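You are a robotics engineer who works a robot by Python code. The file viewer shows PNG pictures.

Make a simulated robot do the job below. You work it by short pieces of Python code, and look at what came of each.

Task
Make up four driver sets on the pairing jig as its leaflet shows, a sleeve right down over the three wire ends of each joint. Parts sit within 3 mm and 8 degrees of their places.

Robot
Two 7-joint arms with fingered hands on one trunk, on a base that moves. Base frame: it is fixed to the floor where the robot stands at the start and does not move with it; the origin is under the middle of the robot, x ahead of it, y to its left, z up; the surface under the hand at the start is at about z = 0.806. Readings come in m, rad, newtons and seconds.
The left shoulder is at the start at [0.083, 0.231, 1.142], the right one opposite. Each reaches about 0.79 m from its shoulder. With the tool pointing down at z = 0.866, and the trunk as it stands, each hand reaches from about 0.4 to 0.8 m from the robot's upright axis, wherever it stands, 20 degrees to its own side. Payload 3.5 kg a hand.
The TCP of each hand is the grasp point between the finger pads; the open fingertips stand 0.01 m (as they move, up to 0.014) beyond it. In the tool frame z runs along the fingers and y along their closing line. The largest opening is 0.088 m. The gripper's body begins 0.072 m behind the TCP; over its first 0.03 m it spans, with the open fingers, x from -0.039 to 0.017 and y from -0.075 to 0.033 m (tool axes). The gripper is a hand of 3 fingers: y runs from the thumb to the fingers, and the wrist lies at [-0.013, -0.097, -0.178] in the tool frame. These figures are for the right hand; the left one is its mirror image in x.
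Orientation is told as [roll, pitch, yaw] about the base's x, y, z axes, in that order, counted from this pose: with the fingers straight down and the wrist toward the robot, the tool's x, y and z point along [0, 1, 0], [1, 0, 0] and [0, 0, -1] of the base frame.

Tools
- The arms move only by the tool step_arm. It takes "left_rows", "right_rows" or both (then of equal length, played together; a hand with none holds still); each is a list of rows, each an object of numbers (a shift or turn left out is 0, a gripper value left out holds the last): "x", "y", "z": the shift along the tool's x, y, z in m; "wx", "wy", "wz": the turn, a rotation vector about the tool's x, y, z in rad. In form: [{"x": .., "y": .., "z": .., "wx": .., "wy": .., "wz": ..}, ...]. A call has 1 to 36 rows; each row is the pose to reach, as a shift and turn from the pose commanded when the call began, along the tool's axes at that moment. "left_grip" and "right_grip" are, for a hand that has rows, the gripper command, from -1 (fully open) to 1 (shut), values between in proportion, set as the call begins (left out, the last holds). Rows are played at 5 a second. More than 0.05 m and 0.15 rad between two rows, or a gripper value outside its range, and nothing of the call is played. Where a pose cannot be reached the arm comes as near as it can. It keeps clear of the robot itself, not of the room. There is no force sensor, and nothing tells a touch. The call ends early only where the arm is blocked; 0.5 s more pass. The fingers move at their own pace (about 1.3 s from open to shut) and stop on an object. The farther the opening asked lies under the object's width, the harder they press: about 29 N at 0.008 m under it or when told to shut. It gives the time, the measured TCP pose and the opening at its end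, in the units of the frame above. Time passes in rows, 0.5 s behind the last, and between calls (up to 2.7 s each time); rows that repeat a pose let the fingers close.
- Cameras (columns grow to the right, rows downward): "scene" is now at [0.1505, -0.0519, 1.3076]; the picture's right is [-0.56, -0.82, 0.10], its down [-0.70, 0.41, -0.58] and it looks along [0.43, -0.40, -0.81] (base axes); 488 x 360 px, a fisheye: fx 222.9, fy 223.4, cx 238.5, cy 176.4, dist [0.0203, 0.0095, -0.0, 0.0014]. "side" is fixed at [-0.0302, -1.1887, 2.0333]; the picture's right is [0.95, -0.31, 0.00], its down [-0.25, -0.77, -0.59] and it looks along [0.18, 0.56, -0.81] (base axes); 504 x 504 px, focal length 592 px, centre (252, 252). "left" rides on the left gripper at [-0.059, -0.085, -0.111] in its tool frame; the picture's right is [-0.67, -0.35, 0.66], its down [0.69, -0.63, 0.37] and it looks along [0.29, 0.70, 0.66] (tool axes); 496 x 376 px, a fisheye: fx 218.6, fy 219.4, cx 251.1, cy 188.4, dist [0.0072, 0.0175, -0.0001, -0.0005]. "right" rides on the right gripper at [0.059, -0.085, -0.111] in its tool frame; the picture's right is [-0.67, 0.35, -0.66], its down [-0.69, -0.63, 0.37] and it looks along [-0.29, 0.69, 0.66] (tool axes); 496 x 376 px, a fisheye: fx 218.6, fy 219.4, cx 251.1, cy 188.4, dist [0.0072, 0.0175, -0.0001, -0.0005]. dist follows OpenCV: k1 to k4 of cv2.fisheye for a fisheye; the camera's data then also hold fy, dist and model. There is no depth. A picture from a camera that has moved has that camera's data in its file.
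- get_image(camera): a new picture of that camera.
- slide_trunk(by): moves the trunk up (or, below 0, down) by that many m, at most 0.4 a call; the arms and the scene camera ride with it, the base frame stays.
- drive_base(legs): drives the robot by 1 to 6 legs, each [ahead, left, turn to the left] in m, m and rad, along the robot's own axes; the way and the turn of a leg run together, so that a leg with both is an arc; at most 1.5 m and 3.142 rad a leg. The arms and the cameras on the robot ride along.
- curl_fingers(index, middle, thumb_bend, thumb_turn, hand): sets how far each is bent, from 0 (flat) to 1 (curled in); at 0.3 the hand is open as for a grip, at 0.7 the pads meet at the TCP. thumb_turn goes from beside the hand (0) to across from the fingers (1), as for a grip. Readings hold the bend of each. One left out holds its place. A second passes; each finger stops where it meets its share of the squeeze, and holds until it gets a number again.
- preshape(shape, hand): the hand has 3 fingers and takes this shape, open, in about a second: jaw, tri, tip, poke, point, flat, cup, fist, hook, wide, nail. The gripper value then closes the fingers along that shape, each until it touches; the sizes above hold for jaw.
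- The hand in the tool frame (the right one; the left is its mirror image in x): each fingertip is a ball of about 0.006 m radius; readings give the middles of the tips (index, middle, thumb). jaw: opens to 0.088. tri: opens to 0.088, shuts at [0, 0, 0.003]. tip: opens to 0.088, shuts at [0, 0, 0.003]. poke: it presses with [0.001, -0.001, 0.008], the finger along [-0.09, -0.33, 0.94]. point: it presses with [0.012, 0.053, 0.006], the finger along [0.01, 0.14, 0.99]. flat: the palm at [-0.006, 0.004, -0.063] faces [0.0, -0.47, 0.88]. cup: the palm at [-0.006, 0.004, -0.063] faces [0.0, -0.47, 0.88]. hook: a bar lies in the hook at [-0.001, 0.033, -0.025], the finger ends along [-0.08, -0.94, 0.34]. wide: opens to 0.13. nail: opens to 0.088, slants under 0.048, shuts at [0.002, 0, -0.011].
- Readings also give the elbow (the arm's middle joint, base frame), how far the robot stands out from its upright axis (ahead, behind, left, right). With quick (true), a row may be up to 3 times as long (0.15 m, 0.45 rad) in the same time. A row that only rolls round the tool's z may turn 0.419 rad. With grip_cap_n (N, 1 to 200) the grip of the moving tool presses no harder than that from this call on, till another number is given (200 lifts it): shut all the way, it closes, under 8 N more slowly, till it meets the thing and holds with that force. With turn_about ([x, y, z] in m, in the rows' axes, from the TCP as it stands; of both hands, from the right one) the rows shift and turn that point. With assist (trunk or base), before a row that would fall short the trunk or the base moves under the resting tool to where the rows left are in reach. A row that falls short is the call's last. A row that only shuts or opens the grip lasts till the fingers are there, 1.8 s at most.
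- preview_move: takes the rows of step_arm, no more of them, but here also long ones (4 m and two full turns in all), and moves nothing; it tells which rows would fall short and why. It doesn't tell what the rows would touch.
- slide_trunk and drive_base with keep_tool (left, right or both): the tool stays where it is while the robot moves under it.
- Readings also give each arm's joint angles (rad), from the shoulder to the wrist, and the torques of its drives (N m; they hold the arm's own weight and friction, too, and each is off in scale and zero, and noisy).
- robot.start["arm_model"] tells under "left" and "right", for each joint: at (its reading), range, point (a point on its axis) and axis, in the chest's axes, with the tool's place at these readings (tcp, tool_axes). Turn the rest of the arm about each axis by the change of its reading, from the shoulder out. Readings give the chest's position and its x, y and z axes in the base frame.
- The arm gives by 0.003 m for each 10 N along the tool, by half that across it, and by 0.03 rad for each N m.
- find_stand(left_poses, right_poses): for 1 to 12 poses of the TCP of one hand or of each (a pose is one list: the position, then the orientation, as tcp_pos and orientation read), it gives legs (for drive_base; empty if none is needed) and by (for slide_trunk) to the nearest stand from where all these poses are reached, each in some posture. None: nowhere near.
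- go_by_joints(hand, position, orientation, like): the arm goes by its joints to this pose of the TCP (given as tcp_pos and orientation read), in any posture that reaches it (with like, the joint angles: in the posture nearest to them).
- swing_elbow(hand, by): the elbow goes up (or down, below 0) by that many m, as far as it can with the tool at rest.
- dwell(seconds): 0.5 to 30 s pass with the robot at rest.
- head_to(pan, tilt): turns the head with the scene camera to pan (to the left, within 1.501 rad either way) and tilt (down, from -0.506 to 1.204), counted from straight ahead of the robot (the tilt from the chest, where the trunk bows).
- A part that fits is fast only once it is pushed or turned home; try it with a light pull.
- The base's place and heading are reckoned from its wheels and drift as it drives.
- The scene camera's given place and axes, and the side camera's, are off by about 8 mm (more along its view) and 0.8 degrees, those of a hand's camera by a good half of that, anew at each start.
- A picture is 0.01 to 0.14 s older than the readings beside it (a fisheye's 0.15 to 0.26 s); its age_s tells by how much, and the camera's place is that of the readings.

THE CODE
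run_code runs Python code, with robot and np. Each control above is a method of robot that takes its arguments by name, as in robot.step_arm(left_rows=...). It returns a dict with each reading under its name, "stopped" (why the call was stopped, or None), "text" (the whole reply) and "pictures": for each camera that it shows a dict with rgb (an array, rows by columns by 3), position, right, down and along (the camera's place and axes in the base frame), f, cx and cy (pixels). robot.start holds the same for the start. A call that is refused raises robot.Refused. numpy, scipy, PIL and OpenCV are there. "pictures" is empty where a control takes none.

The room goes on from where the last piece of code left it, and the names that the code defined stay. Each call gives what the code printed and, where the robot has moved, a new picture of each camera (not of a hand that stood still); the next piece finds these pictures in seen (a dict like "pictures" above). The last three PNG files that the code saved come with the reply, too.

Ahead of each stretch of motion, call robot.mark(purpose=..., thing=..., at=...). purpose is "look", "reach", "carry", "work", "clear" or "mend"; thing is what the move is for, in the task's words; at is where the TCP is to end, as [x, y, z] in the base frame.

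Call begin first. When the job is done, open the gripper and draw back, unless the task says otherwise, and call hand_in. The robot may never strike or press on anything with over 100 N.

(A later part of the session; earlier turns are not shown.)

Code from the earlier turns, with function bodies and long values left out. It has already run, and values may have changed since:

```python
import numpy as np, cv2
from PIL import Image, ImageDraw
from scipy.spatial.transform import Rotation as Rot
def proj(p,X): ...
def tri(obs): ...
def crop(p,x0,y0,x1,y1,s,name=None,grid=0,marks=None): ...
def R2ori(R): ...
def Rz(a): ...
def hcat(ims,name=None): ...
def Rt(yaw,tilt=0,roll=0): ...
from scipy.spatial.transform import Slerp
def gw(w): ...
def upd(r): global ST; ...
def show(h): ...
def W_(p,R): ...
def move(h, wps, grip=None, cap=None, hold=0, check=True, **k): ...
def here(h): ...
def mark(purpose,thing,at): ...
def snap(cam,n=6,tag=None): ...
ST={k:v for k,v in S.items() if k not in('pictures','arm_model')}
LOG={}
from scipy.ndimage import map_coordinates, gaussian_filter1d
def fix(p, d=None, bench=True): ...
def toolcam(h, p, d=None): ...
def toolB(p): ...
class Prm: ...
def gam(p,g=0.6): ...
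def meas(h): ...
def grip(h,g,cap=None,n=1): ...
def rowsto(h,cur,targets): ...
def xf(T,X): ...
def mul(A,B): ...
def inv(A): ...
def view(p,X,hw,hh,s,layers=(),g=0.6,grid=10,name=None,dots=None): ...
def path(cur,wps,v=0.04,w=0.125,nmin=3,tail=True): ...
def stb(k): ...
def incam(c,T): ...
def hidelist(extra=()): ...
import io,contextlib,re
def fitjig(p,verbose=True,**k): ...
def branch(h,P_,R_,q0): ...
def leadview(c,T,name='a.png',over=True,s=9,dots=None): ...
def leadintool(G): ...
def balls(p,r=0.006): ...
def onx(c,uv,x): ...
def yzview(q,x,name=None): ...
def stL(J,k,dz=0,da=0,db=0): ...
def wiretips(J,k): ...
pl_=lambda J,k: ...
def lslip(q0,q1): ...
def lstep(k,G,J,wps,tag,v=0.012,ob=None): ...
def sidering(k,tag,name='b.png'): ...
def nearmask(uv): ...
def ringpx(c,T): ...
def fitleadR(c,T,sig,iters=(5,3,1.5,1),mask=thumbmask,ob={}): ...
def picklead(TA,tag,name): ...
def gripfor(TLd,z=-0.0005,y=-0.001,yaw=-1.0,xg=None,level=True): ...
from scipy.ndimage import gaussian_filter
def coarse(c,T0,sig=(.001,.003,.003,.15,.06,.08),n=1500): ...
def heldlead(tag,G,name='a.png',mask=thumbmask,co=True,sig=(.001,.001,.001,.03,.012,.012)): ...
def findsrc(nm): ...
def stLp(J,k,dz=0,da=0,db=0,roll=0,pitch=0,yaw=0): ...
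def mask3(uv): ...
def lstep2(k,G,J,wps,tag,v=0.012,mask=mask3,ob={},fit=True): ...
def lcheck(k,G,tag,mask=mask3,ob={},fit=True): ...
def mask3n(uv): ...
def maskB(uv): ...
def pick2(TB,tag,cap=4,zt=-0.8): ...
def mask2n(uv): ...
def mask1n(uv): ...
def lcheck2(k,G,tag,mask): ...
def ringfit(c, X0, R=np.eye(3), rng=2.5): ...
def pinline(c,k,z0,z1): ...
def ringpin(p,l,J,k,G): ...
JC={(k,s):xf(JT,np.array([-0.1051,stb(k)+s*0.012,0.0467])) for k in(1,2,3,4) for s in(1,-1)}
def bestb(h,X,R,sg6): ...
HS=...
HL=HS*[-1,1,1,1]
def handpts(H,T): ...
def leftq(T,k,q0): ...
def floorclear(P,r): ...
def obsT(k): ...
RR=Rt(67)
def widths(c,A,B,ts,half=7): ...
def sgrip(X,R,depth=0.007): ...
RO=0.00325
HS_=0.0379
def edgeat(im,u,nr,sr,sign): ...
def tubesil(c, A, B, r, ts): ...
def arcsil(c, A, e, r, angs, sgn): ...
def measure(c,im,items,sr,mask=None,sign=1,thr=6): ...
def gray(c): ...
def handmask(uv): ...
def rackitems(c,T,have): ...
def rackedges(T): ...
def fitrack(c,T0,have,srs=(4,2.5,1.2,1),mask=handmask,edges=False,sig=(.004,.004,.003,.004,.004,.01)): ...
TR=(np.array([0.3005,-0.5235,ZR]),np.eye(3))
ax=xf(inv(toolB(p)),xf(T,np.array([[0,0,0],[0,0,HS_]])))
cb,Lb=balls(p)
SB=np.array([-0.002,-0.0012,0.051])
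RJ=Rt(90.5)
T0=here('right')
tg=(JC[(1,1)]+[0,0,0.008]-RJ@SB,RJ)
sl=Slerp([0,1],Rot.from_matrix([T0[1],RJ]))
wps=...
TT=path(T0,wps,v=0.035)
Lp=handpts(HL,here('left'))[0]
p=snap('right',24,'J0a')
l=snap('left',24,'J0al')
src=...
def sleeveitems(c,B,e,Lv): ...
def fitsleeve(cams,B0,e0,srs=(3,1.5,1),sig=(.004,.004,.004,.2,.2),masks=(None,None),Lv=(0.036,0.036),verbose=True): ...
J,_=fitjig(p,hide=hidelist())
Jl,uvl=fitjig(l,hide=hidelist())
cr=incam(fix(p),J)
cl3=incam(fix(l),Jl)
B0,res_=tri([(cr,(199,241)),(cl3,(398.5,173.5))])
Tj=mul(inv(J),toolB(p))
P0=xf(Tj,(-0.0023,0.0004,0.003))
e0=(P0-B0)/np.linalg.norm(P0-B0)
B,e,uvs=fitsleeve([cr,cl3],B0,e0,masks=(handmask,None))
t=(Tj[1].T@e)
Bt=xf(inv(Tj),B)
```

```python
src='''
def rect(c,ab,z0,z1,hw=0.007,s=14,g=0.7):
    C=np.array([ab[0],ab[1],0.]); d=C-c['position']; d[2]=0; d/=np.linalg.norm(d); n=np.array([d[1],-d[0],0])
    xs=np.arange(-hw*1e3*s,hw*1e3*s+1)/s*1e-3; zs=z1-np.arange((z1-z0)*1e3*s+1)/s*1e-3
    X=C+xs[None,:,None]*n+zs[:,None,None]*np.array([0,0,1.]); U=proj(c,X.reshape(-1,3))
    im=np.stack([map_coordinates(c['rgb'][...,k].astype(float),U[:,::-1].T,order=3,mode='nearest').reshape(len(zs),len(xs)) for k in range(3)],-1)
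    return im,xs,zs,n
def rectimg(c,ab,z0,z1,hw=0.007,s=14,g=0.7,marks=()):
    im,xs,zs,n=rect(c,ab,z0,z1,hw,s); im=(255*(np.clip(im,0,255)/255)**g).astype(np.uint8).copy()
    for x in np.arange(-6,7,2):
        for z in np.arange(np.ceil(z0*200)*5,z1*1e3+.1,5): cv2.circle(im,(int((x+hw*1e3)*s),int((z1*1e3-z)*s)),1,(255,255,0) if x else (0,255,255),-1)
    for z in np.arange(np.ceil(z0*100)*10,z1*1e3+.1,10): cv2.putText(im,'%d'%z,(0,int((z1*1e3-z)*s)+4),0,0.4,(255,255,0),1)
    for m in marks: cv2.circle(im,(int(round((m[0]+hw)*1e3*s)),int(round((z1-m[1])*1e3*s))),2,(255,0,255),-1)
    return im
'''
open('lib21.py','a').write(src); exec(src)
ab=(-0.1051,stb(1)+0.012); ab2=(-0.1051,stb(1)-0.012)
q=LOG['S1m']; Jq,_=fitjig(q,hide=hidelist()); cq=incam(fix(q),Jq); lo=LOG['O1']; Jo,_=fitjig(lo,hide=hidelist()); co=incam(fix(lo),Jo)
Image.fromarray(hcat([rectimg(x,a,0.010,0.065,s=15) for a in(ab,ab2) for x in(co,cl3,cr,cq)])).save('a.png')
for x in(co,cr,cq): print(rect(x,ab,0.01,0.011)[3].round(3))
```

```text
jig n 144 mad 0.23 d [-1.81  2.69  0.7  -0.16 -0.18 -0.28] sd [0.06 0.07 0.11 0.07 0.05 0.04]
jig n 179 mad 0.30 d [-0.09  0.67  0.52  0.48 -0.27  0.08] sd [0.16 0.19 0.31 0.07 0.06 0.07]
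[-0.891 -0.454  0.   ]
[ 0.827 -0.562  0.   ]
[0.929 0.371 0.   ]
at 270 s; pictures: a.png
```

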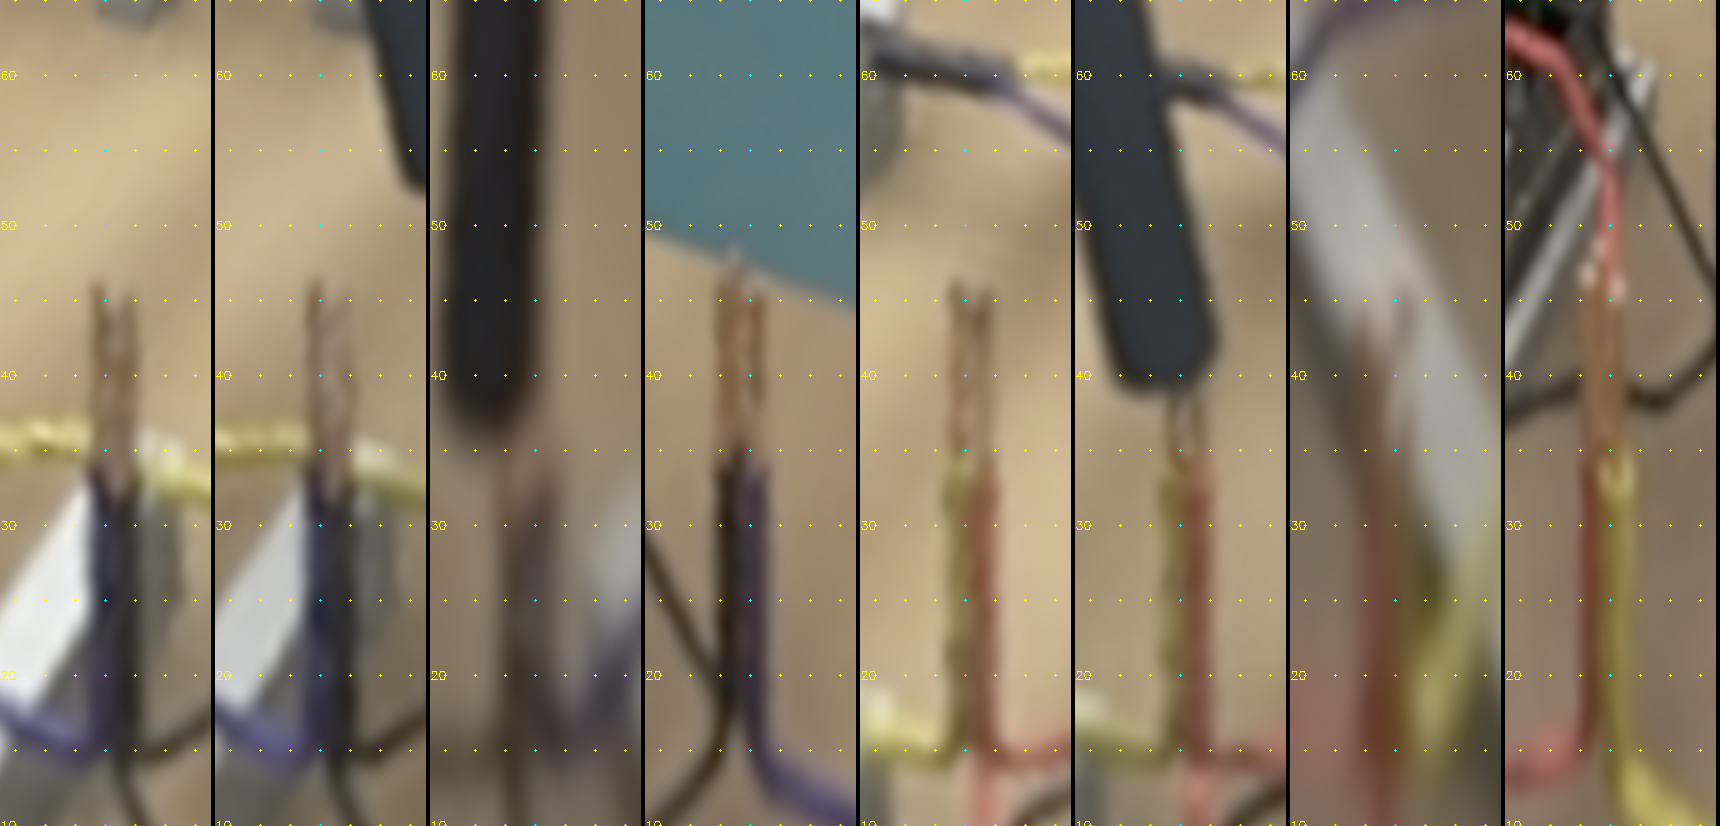

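```python
src='''
def aimpose(Tj,B,e,C,lean=(0,0)):
    # tool pose (jig frame) that puts the sleeve's mouth at C with the given lean
    w=np.array([np.tan(np.radians(lean[0])),np.tan(np.radians(lean[1])),1.]); w/=np.linalg.norm(w); ax=np.cross(e,w); s=np.linalg.norm(ax)
    R=Rot.from_rotvec(ax/max(s,1e-9)*np.arcsin(s)).as_matrix(); return (np.asarray(C)+R@(Tj[0]-B),R@Tj[1])
def bundle(c,ab,z0,z1,hw=0.006):
    im,xs,zs,n=rect(c,ab,z0,z1,hw,20); pr=im.mean(0); g=np.linalg.norm(np.gradient(gaussian_filter(pr,(3,0)),axis=0),axis=1)*20; lum=np.gradient(gaussian_filter(pr[:,2]*0.5+pr.mean(1)*0.5,3))*20
    best=None; x=xs*1e3
    for i in np.where(np.abs(x+1.7)<2.2)[0]:
        js=np.where((x>x[i]+2.3)&(x<x[i]+4.6))[0]
        if not len(js): continue
        j=js[lum[js].argmax()]; s=np.sqrt(max(-lum[i],0)*max(lum[j],0))
        if best is None or s>best[0]: best=(s,x[i],x[j])
    return (best[1]+best[2])/2*1e-3,round(best[2]-best[1],2),round(best[0],1),n[:2]
def look(tag,k,s,Bt,et,zr=(0.019,0.031),zl=(0.036,0.044),sig=(.002,.002,.002,.06,.06),srs=(4,2,1),show_=True,jc=None):
    p=snap('right',16,tag); l=snap('left',16,tag+'l')
    with contextlib.redirect_stdout(io.StringIO()): J,_=fitjig(p,hide=hidelist()); Jl_,_=fitjig(l,hide=hidelist())
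    cr=incam(fix(p),J); cl=incam(fix(l),Jl_); Tj=mul(inv(J),toolB(p)); ab=np.array([-0.1056,stb(k)+s*0.012])
    B,e,uvs=fitsleeve([cr,cl],xf(Tj,Bt),Tj[1]@et,srs=srs,sig=sig,masks=(handmask,None))
    Bt=xf(inv(Tj),B); et=Tj[1].T@e; print('in tool',(Bt*1e3).round(2),et.round(3),'tips',(np.array(p['st']['right_fingertips'])*1e3).round(1).tolist())
    m1=bundle(cr,ab,*zr); m2=bundle(cl,ab,*zl); m3=bundle(cl,ab,*zr); C=ab+np.linalg.solve(np.array([m1[3],m2[3]]),[m1[0],m2[0]])
    print('bundle R',round(m1[0]*1e3,2),m1[1:3],'L bare',round(m2[0]*1e3,2),m2[1:3],'L ins',round(m3[0]*1e3,2),m3[1:3],'centre',((C-ab)*1e3).round(2))
    if jc is not None: C=jc
    print('MOUTH-JOINT',((B[:2]-C)*1e3).round(2),'z %.2f'%(B[2]*1e3),'lean',np.degrees(e[:2]/e[2]).round(2))
    if show_: Image.fromarray(hcat([rectimg(cl,C,0.010,0.075,s=11),rectimg(cr,C,0.010,0.075,s=11)])).save('a.png')
    return dict(p=p,l=l,J=J,Jl=Jl_,cr=cr,cl=cl,Tj=Tj,B=B,e=e,Bt=Bt,et=et,C=C,k=k,s=s)
'''
open('lib21.py','a').write(src); exec(src)
for x,zz in((cr,(0.019,0.031)),(cl3,(0.036,0.044)),(cl3,(0.019,0.031))): print(bundle(x,ab,*zz))
C=np.array([-0.1058,0.1620,0.0505]); Bt=xf(inv(Tj),B); et=Tj[1].T@e
tg=mul(J,aimpose(Tj,B,e,C)); print(tg[0],np.degrees(R2ori(tg[1])),branch('right',tg[0],tg[1],np.array(ST['right_joint angles'])))
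T0=here('right'); mid=mul(J,aimpose(Tj,B,e,(B+C)/2+[0,0,0.002],(4.6,4.3)))
move('right',[mid,tg],v=0.01,w=0.07,cap=2)
S=look('J0b',1,1,Bt,et)
```

```text
(np.float64(-0.0004999999999999998), np.float64(4.1), np.float64(28.2), array([ 0.82686099, -0.56240634]))
(np.float64(0.0007000000000000001), np.float64(3.3), np.float64(30.6), array([-0.8902357 , -0.45550017]))
(np.float64(0.0006250000000000001), np.float64(3.65), np.float64(52.7), array([-0.8902357 , -0.45550017]))
[ 0.34834152 -0.08333179  0.91572614] [-9.08651921 -8.48670228 91.11017043] (array([ 1.33,  0.19, -1.01,  1.64, -2.41,  1.24,  2.67]), np.float64(0.33))
right bench [ 0.3466 -0.0843  0.9153] rpy [-8.8 -8.3 91.3] open 0.0 q [1.32, 0.19, -1.0, 1.67, -2.44, 1.28, 2.66] elb [ 0.29 -0.48  1.  ]
sleeve n [34, 38] rms px 0.20 B [-107.68  156.82   50.71] lean deg [0.94 4.34] sd [0.05 0.09 0.08 0.15 0.25]
in tool [  6.7  -10.33  50.95] [-0.163  0.217 -0.962] tips [[5.4, 0.9, 2.6], [-9.2, 4.5, 4.0], [0.7, -8.2, 2.5]]
bundle R -0.1 (np.float64(3.6), np.float64(42.4)) L bare 0.27 (np.float64(3.25), np.float64(42.2)) L ins 0.22 (np.float64(3.65), np.float64(55.8)) centre [-0.23 -0.15]
MOUTH-JOINT [-1.84 -5.25] z 50.71 lean [0.94 4.34]
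at 271 s; pictures: scene, right, side, a.png
```

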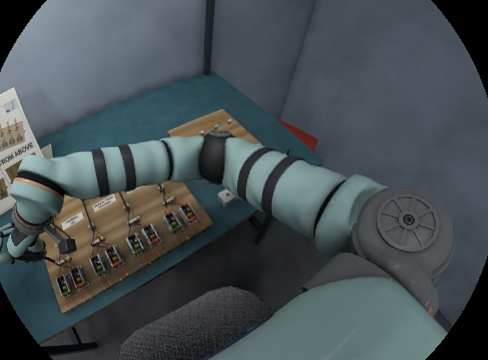

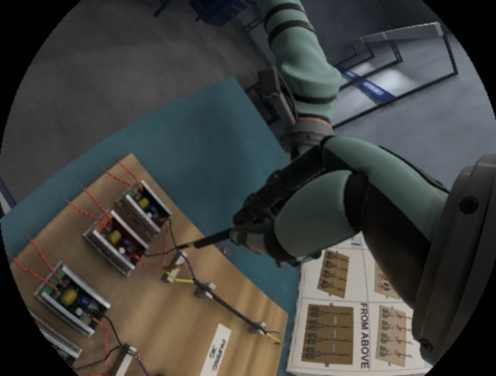

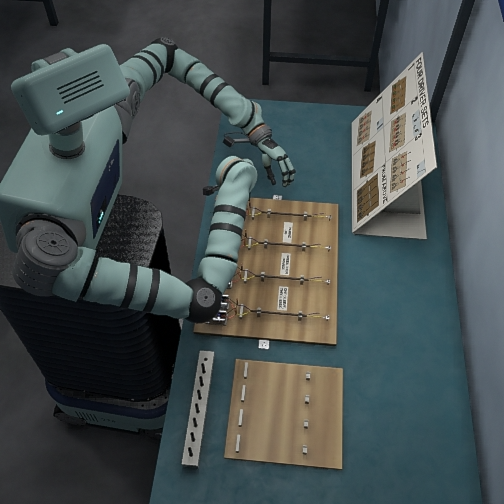

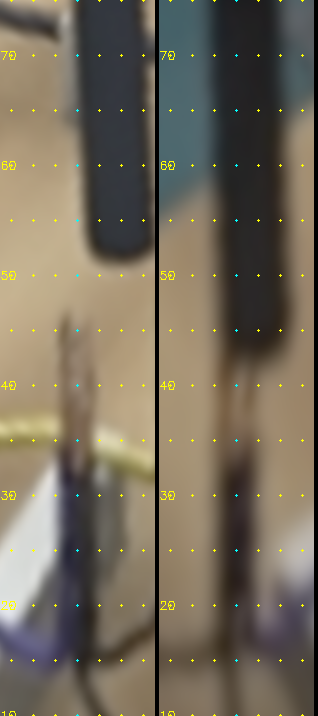

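```python
def aim(S,z,v=0.006,w=0.04,via=None,off=(0,0),lean=(0,0)):
    tg=mul(S['J'],aimpose(S['Tj'],S['B'],S['e'],np.r_[S['C']+np.array(off)*1e-3,z*1e-3],lean)); wps=[tg]
    if via is not None: wps=[mul(S['J'],aimpose(S['Tj'],S['B'],S['e'],np.r_[S['C']+np.array(off)*1e-3,zz*1e-3],lean)) for zz in via]+wps
    move('right',wps,v=v,w=w)
aim(S,49.5)
S=look('J0c',1,1,S['Bt'],S['et'])
```

```text
right bench [ 0.3478 -0.0823  0.913 ] rpy [ -9.9 -12.5  91.5] open 0.0 q [1.26, 0.19, -0.98, 1.7, -2.45, 1.21, 2.66] elb [ 0.28 -0.49  0.98]
sleeve n [34, 39] rms px 0.18 B [-105.05  162.26   49.87] lean deg [0.01 0.09] sd [0.05 0.07 0.08 0.15 0.23]
in tool [ 6.6  -9.95 51.  ] [-0.166  0.218 -0.962] tips [[5.4, 0.9, 2.6], [-9.2, 4.5, 4.0], [0.7, -8.2, 2.5]]
bundle R -0.1 (np.float64(3.6), np.float64(45.5)) L bare 0.3 (np.float64(3.2), np.float64(42.1)) L ins 0.27 (np.float64(3.65), np.float64(56.9)) centre [-0.25 -0.18]
MOUTH-JOINT [0.8  0.22] z 49.87 lean [0.01 0.09]
at 272 s; pictures: scene, right, side, a.png
```

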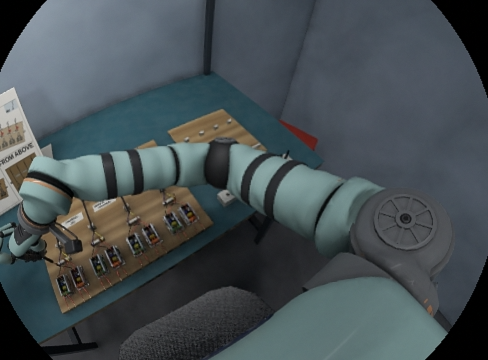

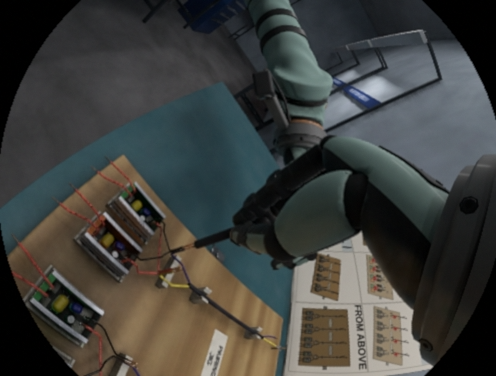

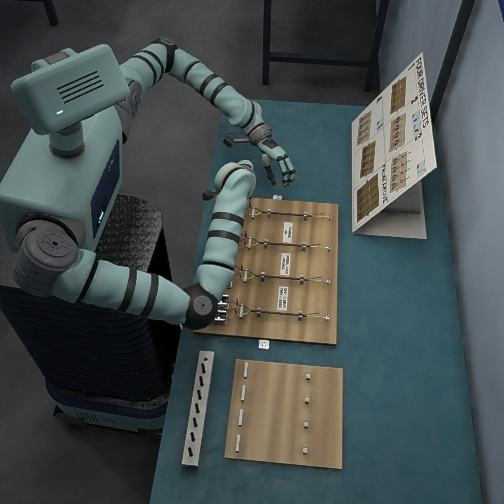

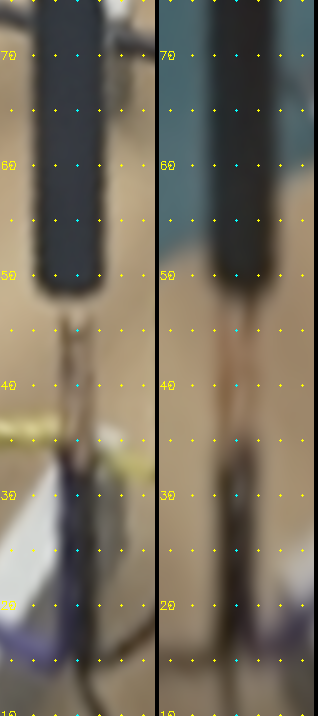

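```python
aim(S,47.7,v=0.002)
S=look('J0d',1,1,S['Bt'],S['et'],srs=(2,1))
```

```text
right bench [ 0.3467 -0.0829  0.9122] rpy [ -9.9 -12.6  91.5] open 0.0 q [1.25, 0.2, -0.98, 1.71, -2.46, 1.21, 2.66] elb [ 0.28 -0.49  0.99]
sleeve n [34, 39] rms px 0.17 B [-106.16  162.79   47.14] lean deg [-0.02 -0.08] sd [0.05 0.07 0.08 0.14 0.22]
in tool [ 6.45 -9.77 51.37] [-0.166  0.219 -0.961] tips [[5.4, 0.9, 2.6], [-9.2, 4.5, 4.0], [0.7, -8.2, 2.5]]
bundle R -0.1 (np.float64(3.7), np.float64(44.9)) L bare 0.27 (np.float64(3.25), np.float64(44.3)) L ins 0.22 (np.float64(3.65), np.float64(57.8)) centre [-0.23 -0.15]
MOUTH-JOINT [-0.33  0.72] z 47.14 lean [-0.02 -0.08]
at 272 s; pictures: scene, side, a.png
```

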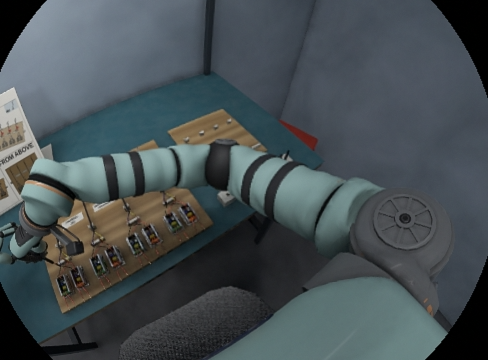

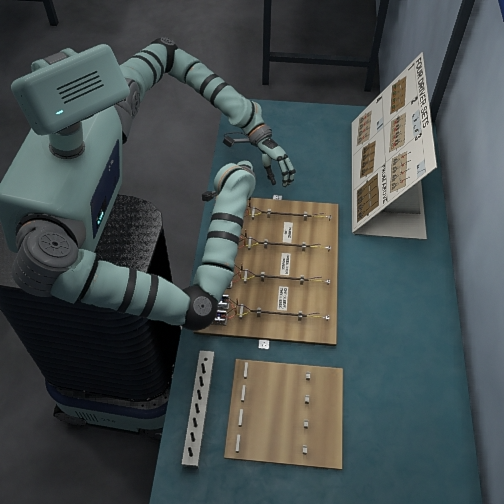

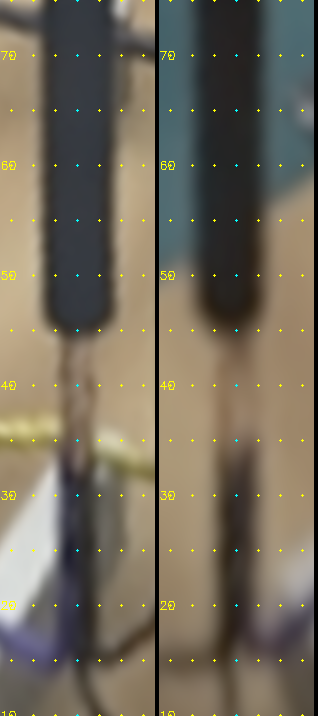

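```python
mark('work','sleeve',mul(S['J'],aimpose(S['Tj'],S['B'],S['e'],np.r_[S['C'],0.018]))[0])
def insert(S,z,hold=1):
    P=lambda zz:W_(*mul(S['J'],aimpose(S['Tj'],S['B'],S['e'],np.r_[S['C'],zz*1e-3])))
    z0=S['B'][2]*1e3; zs=[z0-0.2]*hold+[z0-0.8]; st_=1.5
    while zs[-1]-st_>z+0.5: zs.append(zs[-1]-st_); st_=min(st_+1,4)
    zs+=[z+0.3,z]
    r=upd(robot.step_arm(right_rows=rowsto('right',meas('right'),[P(zz) for zz in zs]))); show('right')
insert(S,40)
S=look('J0e',1,1,S['Bt'],S['et'],srs=(2,1),zl=(0.0335,0.037),jc=S['C'])
```

```text
right bench [ 0.3473 -0.0842  0.9048] rpy [ -9.9 -12.6  91.6] open 0.0 q [1.24, 0.2, -0.99, 1.7, -2.46, 1.19, 2.66] elb [ 0.28 -0.49  0.98]
sleeve n [34, 38] rms px 0.16 B [-106.19  162.28   41.36] lean deg [-0.01  0.04] sd [0.05 0.07 0.07 0.14 0.21]
in tool [ 6.45 -9.81 51.05] [-0.167  0.221 -0.961] tips [[5.4, 0.9, 2.6], [-9.2, 4.5, 4.0], [0.7, -8.2, 2.5]]
bundle R -0.07 (np.float64(3.75), np.float64(47.3)) L bare 0.2 (np.float64(3.4), np.float64(58.9)) L ins 0.18 (np.float64(3.65), np.float64(56.5)) centre [-0.17 -0.11]
MOUTH-JOINT [-0.36  0.21] z 41.36 lean [-0.01  0.04]
at 274 s; pictures: scene, right, side, a.png
```

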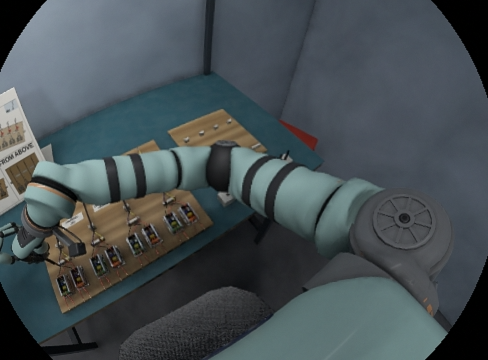

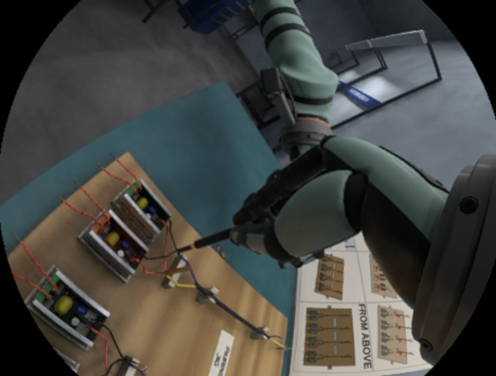

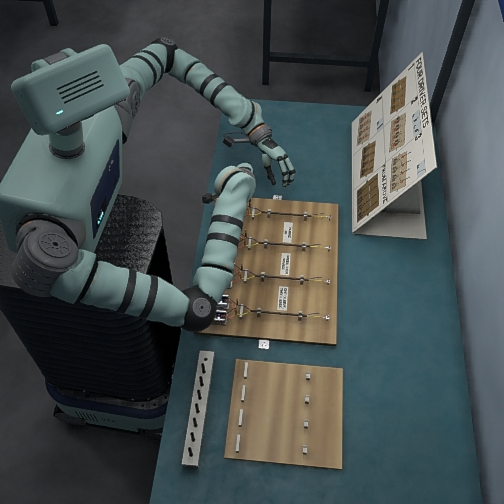

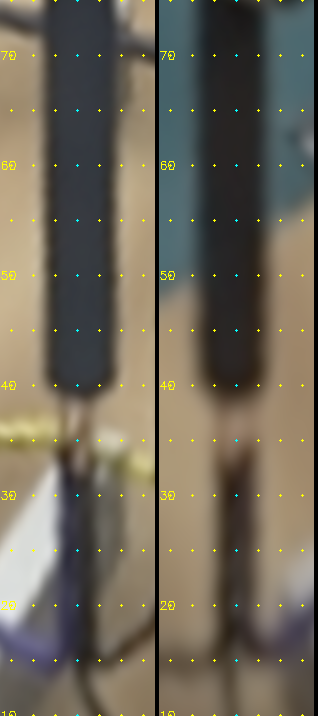

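```python
insert(S,18,hold=0)
S=look('J0f',1,1,S['Bt'],S['et'],srs=(2,1),jc=S['C'])
```

```text
right bench [ 0.3467 -0.0843  0.8821] rpy [ -9.9 -12.7  91.5] open 0.0 q [1.19, 0.19, -1.01, 1.68, -2.47, 1.15, 2.63] elb [ 0.27 -0.5   0.97]
sleeve n [34, 35] rms px 0.16 B [-105.95  161.24   17.55] lean deg [-0.35 -0.45] sd [0.05 0.07 0.1  0.15 0.21]
in tool [ 6.47 -9.68 50.5 ] [-0.162  0.214 -0.963] tips [[4.4, 1.1, 2.6], [-9.2, 4.5, 4.0], [0.7, -8.2, 2.5]]
bundle R 0.27 (np.float64(4.55), np.float64(20.1)) L bare -1.7 (np.float64(2.3), np.float64(14.7)) L ins -1.85 (np.float64(2.3), np.float64(16.6)) centre [1.24 1.31]
MOUTH-JOINT [-0.12 -0.83] z 17.55 lean [-0.35 -0.45]
at 276 s; pictures: scene, right, side, a.png
```

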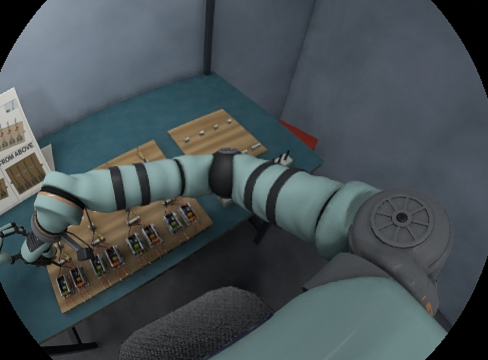

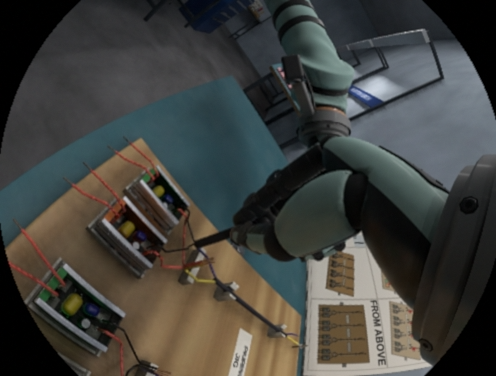

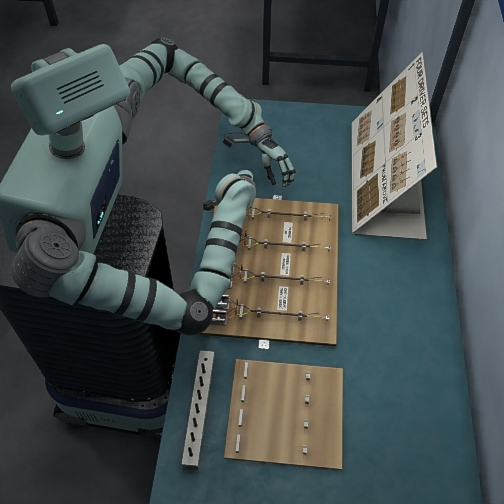

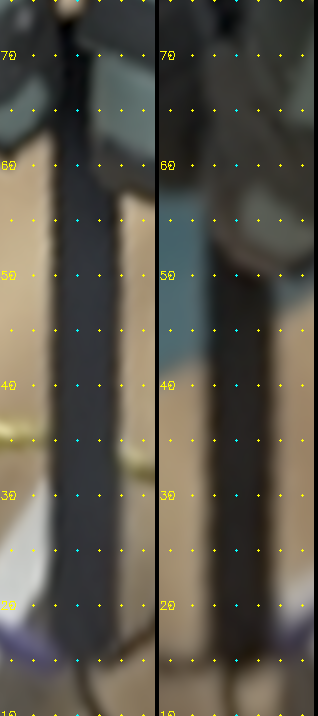

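```python
T0=here('right'); mark('clear','sleeve',T0[0]+[0,0,0.025])
grip('right',gw(0.012))
S2=look('J0g',1,1,S['Bt'],S['et'],srs=(2,1),jc=S['C'])
Image.fromarray(hcat([crop(gam(S2['l'],0.6),365,130,435,250,8,grid=10),crop(gam(S2['p'],0.6),150,205,260,295,8,grid=10)])).save('b.png')
```

```text
right bench [ 0.3466 -0.0842  0.8823] rpy [-10.  -12.7  91.5] open 0.0133 q [1.19, 0.19, -1.01, 1.68, -2.47, 1.15, 2.63] elb [ 0.27 -0.5   0.97]
[[0.0054, 0.0138, 0.0028], [-0.009, 0.0124, 0.0026], [-0.0002, -0.0134, 0.0028]]
sleeve n [34, 4] rms px 0.12 B [-106.2   160.28   18.1 ] lean deg [ 0.19 -0.36] sd [0.14 0.21 0.21 0.93 1.39]
in tool [  6.9  -10.46  49.2 ] [-0.171  0.214 -0.962] tips [[5.4, 13.8, 2.8], [-9.0, 12.4, 2.6], [-0.2, -13.4, 2.8]]
bundle R 0.68 (np.float64(4.55), np.float64(19.6)) L bare 1.55 (np.float64(2.3), np.float64(13.0)) L ins -1.23 (np.float64(4.55), np.float64(7.2)) centre [-0.62 -2.1 ]
MOUTH-JOINT [-0.37 -1.79] z 18.10 lean [ 0.19 -0.36]
at 277 s; pictures: scene, right, side, a.png, b.png
```

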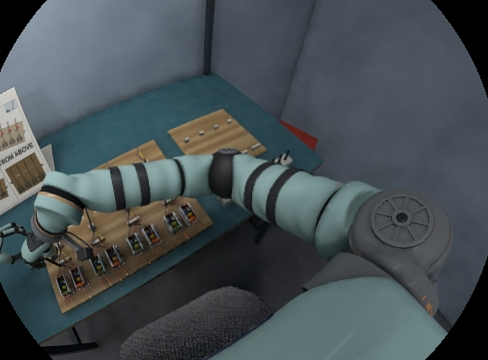

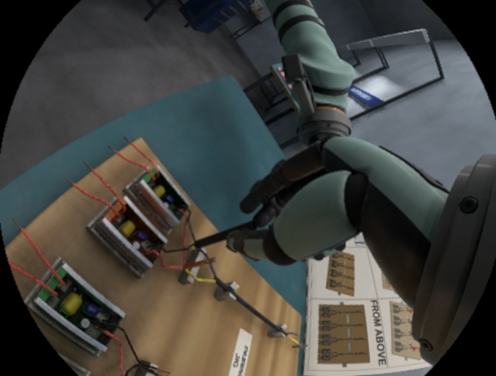

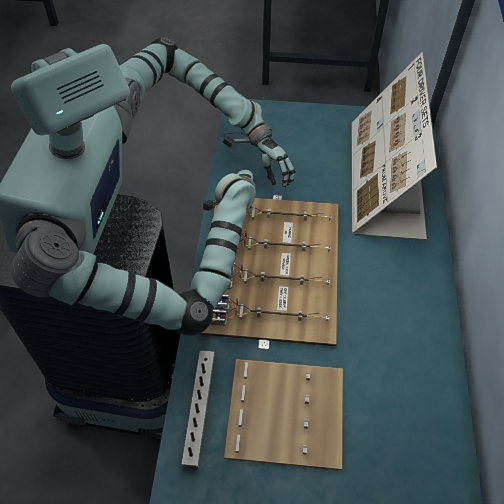

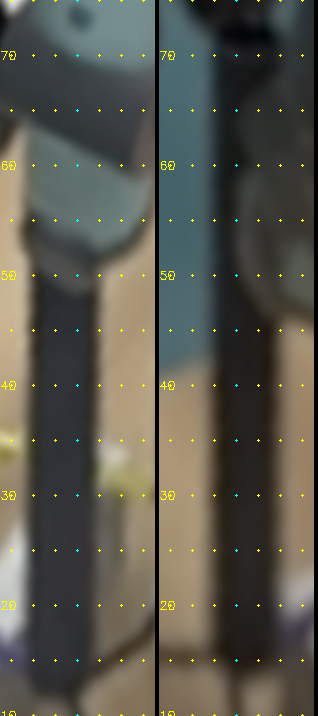

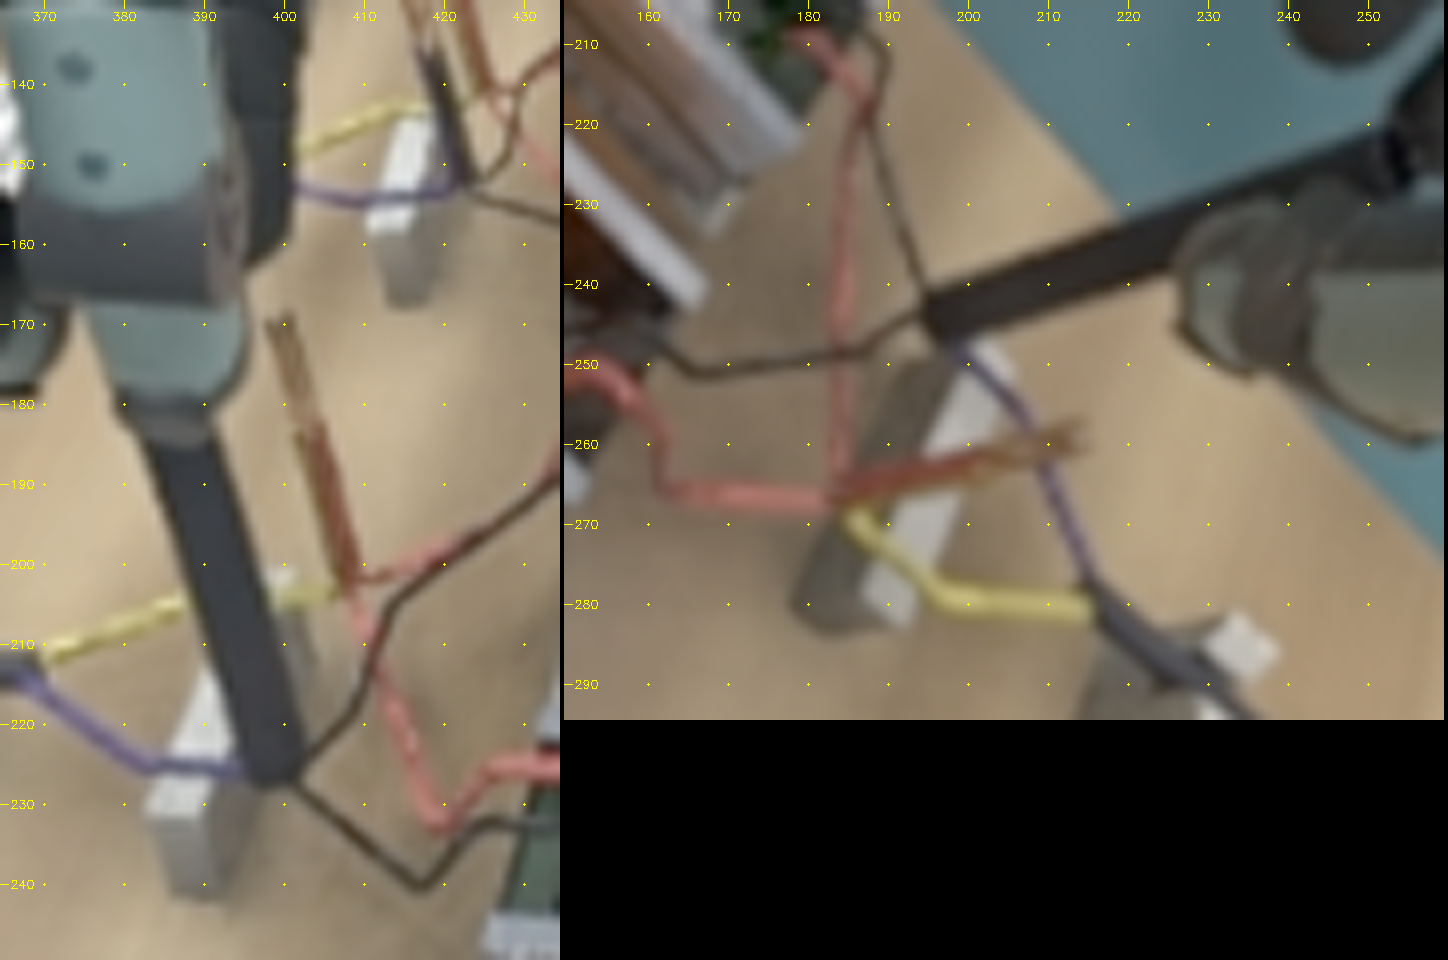

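```python
src='''
SX=np.array([-0.0019,0.0009,0.003])
def rackfit(p,i):
    global TR
    c=fix(p); T,uv=fitrack(c,TR,range(i,8),edges=('RK' in globals() and i>=4)); ax=xf(inv(toolB(p)),xf(T,np.array([[0,-0.03*i,0],[0,-0.03*i,HS_]])))
    print('sleeve in tool: foot',(ax[0]*1e3).round(2),'top',(ax[1]*1e3).round(2)); return T,uv,ax
def gotosleeve(i,first=()):
    T0=here('right'); X=xf(TR,(0,-0.03*i,HS_-0.007)); tg=(X-RR@SX,RR); hv=(tg[0]+[0,0,0.019],RR); sl=Slerp([0,1],Rot.from_matrix([T0[1],RR]))
    up=np.array([T0[0][0],T0[0][1],max(T0[0][2]+0.016,0.900)])
    wps=[(up,T0[1]),(up+[0.0,-0.035,0.008],sl(0.15).as_matrix()),(np.array([hv[0][0]+0.008,hv[0][1]+0.045,0.897]),sl(0.95).as_matrix()),hv]
    mark('reach','sleeve',tg[0]); move('right',wps,v=0.04,grip=gw(0.0175))
    p=snap('right',16,'V%da'%i); return (p,)+rackfit(p,i)
def downsleeve(i,T):
    X=xf(T,(0,-0.03*i,HS_-0.007)); tg=(X-RR@SX,RR); move('right',[(tg[0]+[0,0,0.009],RR),tg],v=0.012)
    p=snap('right',16,'V%db'%i); return (p,)+rackfit(p,i)
'''
open('lib21.py','a').write(src); exec(src)
TR=fitrack(fix(LOG['V0a']),TR,range(8))[0]; TR=(TR[0]-[0.0005,0,0.0003],Rz(np.radians(0.47)))
p,T,uv,ax=gotosleeve(1)
Image.fromarray(crop(gam(p,0.6),180,195,280,376,5,marks=uv)).save('a.png')
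l=snap('left',16,'V1al'); Image.fromarray(crop(gam(l,0.6),365,130,435,250,8,grid=10)).save('b.png')
```

```text
rack n 85 rms px 0.12 d [ 0.12  0.14  0.04 -0.01 -0.56  0.44] sd [0.11 0.04 0.16]
right bench [ 0.2994 -0.5537  0.8746] rpy [ 0.1 -0.3 66.9] open 0.0168 q [0.26, 1.47, -0.23, 2.21, -1.69, 1.11, 2.21] elb [ 0.03 -0.8   1.08]
rack n 91 rms px 0.12 d [-1.   -0.96  0.18 -0.01 -0.37 -0.01] sd [0.1  0.04 0.14]
sleeve in tool: foot [-0.3  -0.92 50.39] top [-1.000e-02 -7.800e-01  1.249e+01]
at 281 s; pictures: scene, right, side, a.png, b.png
```

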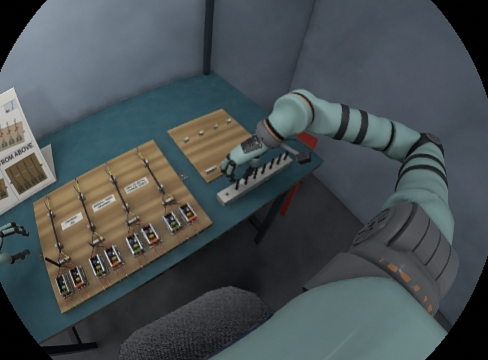

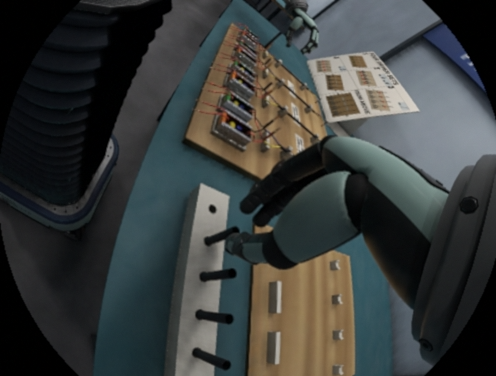

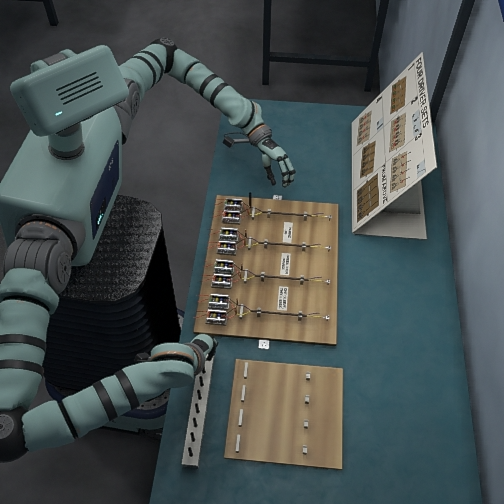

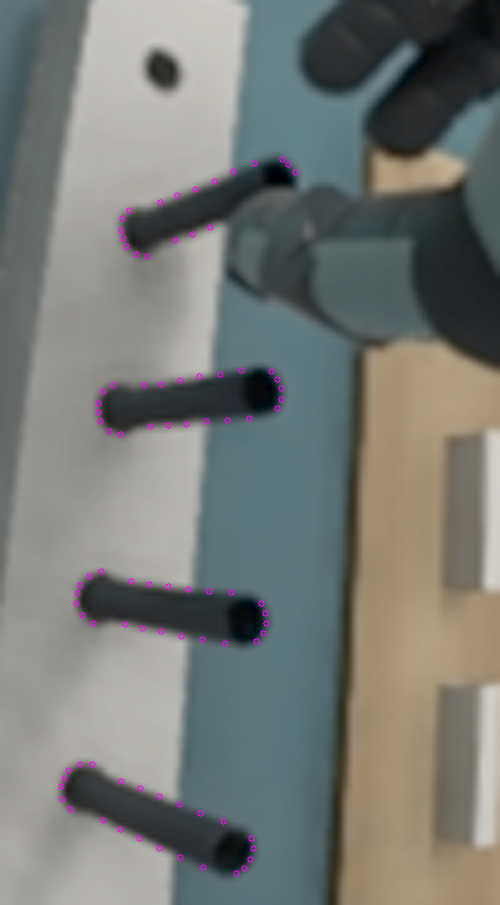

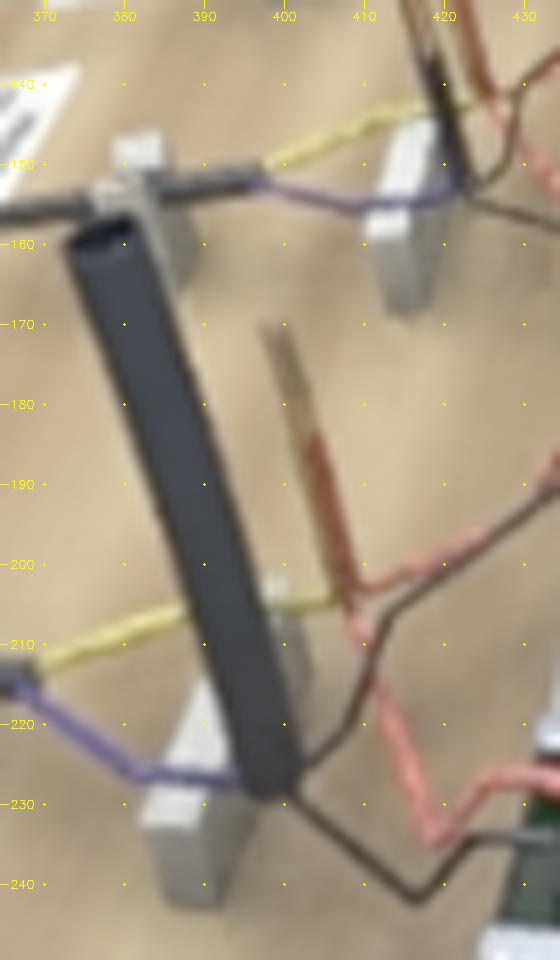

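```python
src='''
def closesleeve(i,ax,cap=2):
    t=(0.003-ax[0][2])/(ax[1][2]-ax[0][2]); P=ax[0]+t*(ax[1]-ax[0]); d=P-SX; print('off',(d*1e3).round(2),'top z %.1f'%(ax[1][2]*1e3))
    assert np.abs(d[:2]).max()<0.003 and -0.007<ax[1][2]<-0.002
    r=upd(robot.step_arm(right_rows=[{'x':float(d[0]),'y':float(d[1])}]*3,right_grip=1.0,grip_cap_n=cap)); show('right'); print((np.array(ST['right_fingertips'])*1e3).round(1).tolist())
    p=snap('right',16,'V%dc'%i); return p
'''
open('lib21.py','a').write(src); exec(src)
p,T,uv,ax=downsleeve(1,T)
p=closesleeve(1,ax); T,uv=fitrack(fix(p),TR,range(2,8)); ax=xf(inv(toolB(p)),xf(T,np.array([[0,-0.03,0],[0,-0.03,HS_]]))); print((ax*1e3).round(2))
view(toolcam('right',p),np.array([0,0,0.012]),30,25,12,[([ax],(255,0,255))],g=0.45,grid=5,name='a.png');
```

```text
right bench [ 0.2962 -0.5545  0.8574] rpy [ 0.2  0.2 66.8] open 0.0168 q [0.25, 1.45, -0.27, 2.2, -1.72, 1.09, 2.21] elb [ 0.03 -0.8   1.07]
rack n 80 rms px 0.13 d [-1.31 -1.57 -2.18 -0.08 -0.42 -0.16] sd [0.11 0.04 0.14]
sleeve in tool: foot [-2.94  0.8  35.55] top [-2.51  0.64 -2.34]
off [-0.67 -0.24  0.  ] top z -2.3
right bench [ 0.2976 -0.5539  0.8595] rpy [ 0.3  0.1 66.9] open 0.001 q [0.26, 1.45, -0.27, 2.2, -1.72, 1.09, 2.21] elb [ 0.03 -0.8   1.07]
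[[5.0, 6.5, 3.4], [-9.2, 8.1, 4.4], [-0.1, -6.2, 2.5]]
rack n 67 rms px 0.12 d [-1.   -0.98  1.   -0.03 -0.34  0.01] sd [0.12 0.04 0.16]
[[-2.    0.38 34.45]
 [-1.58  0.22 -3.45]]
at 283 s; pictures: scene, right, side, a.png
```

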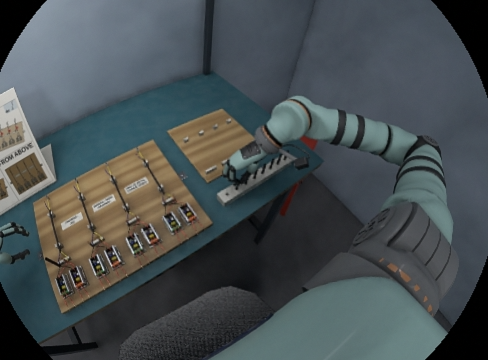

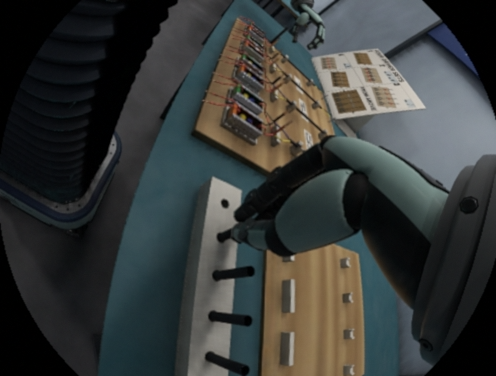

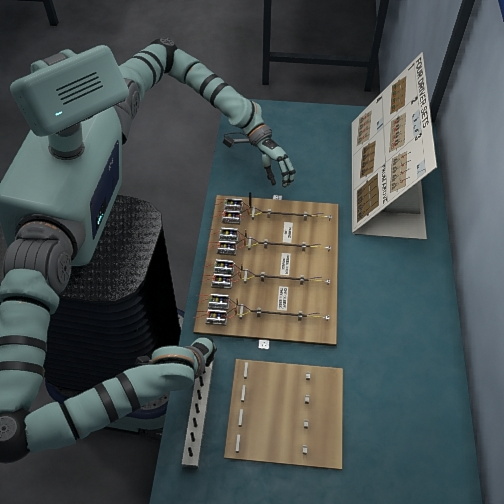

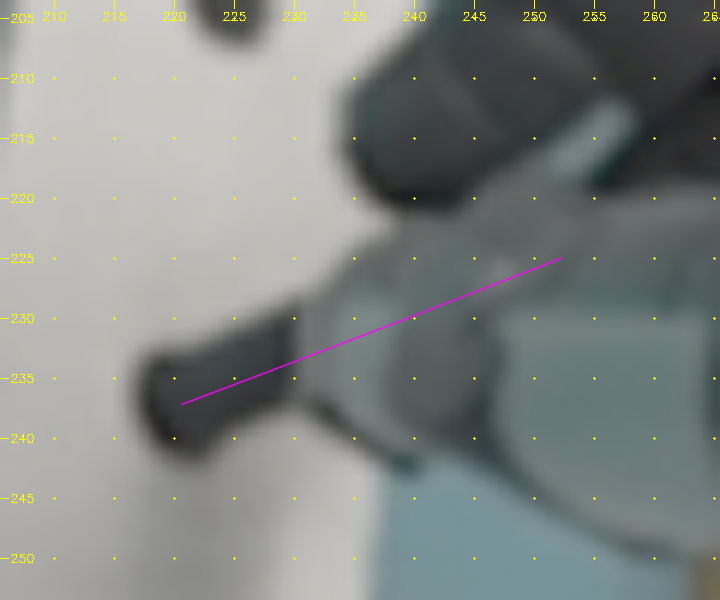

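```python
src='''
def carrysleeve(k,s,SB=np.array([-0.002,0.0,0.0515]),h=0.008):
    T0=here('right'); tg=(JC[(k,s)]+[0,0.001,h]-RJ@SB,RJ); sl=Slerp([0,1],Rot.from_matrix([T0[1],RJ]))
    A=T0[0]+[0,0,0.021]; Bp=T0[0]+[0.008,0.022,0.052]; Cp_=np.array([0.338,max(T0[0][1]+0.085,min(-0.44,tg[0][1]-0.07)),0.93]); D=tg[0]+[0,-0.03,0.008]
    wps=[(T0[0]+[0,0,0.008],T0[1]),(A,T0[1]),(Bp,sl(0.12).as_matrix())]+([(Cp_,sl(0.55).as_matrix())] if Cp_[1]<D[1]-0.03 else [])+[(D,sl(0.97).as_matrix()),tg]
    mark('carry','sleeve',tg[0]-[0,0,0.035])
    pts=[(T0[0]+[0,0,z],T0[1]) for z in(0.002,0.007,0.014,0.023)]; pts+=path(pts[-1],wps[2:],v=0.035)
    Lp=handpts(HL,here('left'))[0]; clr=min((np.linalg.norm(Lp[:,None]-handpts(HS,b)[0][None],axis=2)-HL[:,3:4]-HS[None,:,3]).min() for b in pts); assert clr>0.02,clr
    rows=rowsto('right',meas('right'),[W_(*x) for x in pts]); t=robot.preview_move(right_rows=rows)['text']; assert 'every row' in t,t
    r=upd(robot.step_arm(right_rows=rows)); show('right')
    if r.get('stopped'): print(r['text'][:300])
def findsleeve(p,l,k):
    # coarse search of the held sleeve's lean in both pictures
    with contextlib.redirect_stdout(io.StringIO()): J,_=fitjig(p,hide=hidelist()); Jl_,_=fitjig(l,hide=hidelist())
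    Tj=mul(inv(J),toolB(p)); cams=[incam(fix(p),J),incam(fix(l),Jl_)]; ims=[gaussian_filter(c['rgb'].astype(float).max(2),1.0) for c in cams]; P0=np.array([-0.0018,0.0012,0.003]); best=None
    for a in np.arange(-0.4,0.41,0.02):
        for b in np.arange(-0.4,0.41,0.02):
            d=np.array([a,b,1.]); d/=np.linalg.norm(d); X=xf(Tj,P0+np.outer(np.linspace(0.024,0.047,10),d))
            sc=sum(map_coordinates(im,proj(c,X)[:,::-1].T,order=1).mean() for c,im in zip(cams,ims))
            if best is None or sc<best[0]: best=(sc,d)
    return P0+0.049*best[1],-best[1]
'''
open('lib21.py','a').write(src); exec(src)
carrysleeve(1,-1)
Bt,et=findsleeve(snap('right',4),snap('left',4),1); print(Bt,et)
S=look('J1a',1,-1,Bt,et)
Image.fromarray(hcat([crop(gam(S['l'],0.6),345,70,435,240,5),crop(gam(S['p'],0.6),150,195,270,290,8)])).save('b.png')
```

```text
right bench [ 0.3477 -0.1061  0.9148] rpy [-0.3  0.3 90.6] open 0.001 q [1.42, 0.21, -1.01, 1.57, -2.26, 1.41, 2.61] elb [ 0.3  -0.48  1.03]
[-0.0018     -0.00075843  0.05196085] [-3.32800773e-16  3.99680383e-02 -9.99200959e-01]
sleeve n [31, 38] rms px 0.20 B [-107.55  135.7    48.97] lean deg [1.65 6.69] sd [0.05 0.11 0.09 0.16 0.32]
in tool [-0.88 -2.81 53.21] [-0.029  0.109 -0.994] tips [[5.0, 6.5, 3.4], [-9.2, 8.1, 4.4], [0.7, -4.8, 1.4]]
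bundle R 0.52 (np.float64(4.55), np.float64(18.6)) L bare -0.1 (np.float64(2.9), np.float64(42.1)) L ins -0.17 (np.float64(3.45), np.float64(50.8)) centre [ 0.31 -0.48]
MOUTH-JOINT [-2.26 -2.04] z 48.97 lean [1.65 6.69]
at 288 s; pictures: scene, right, side, a.png, b.png
```

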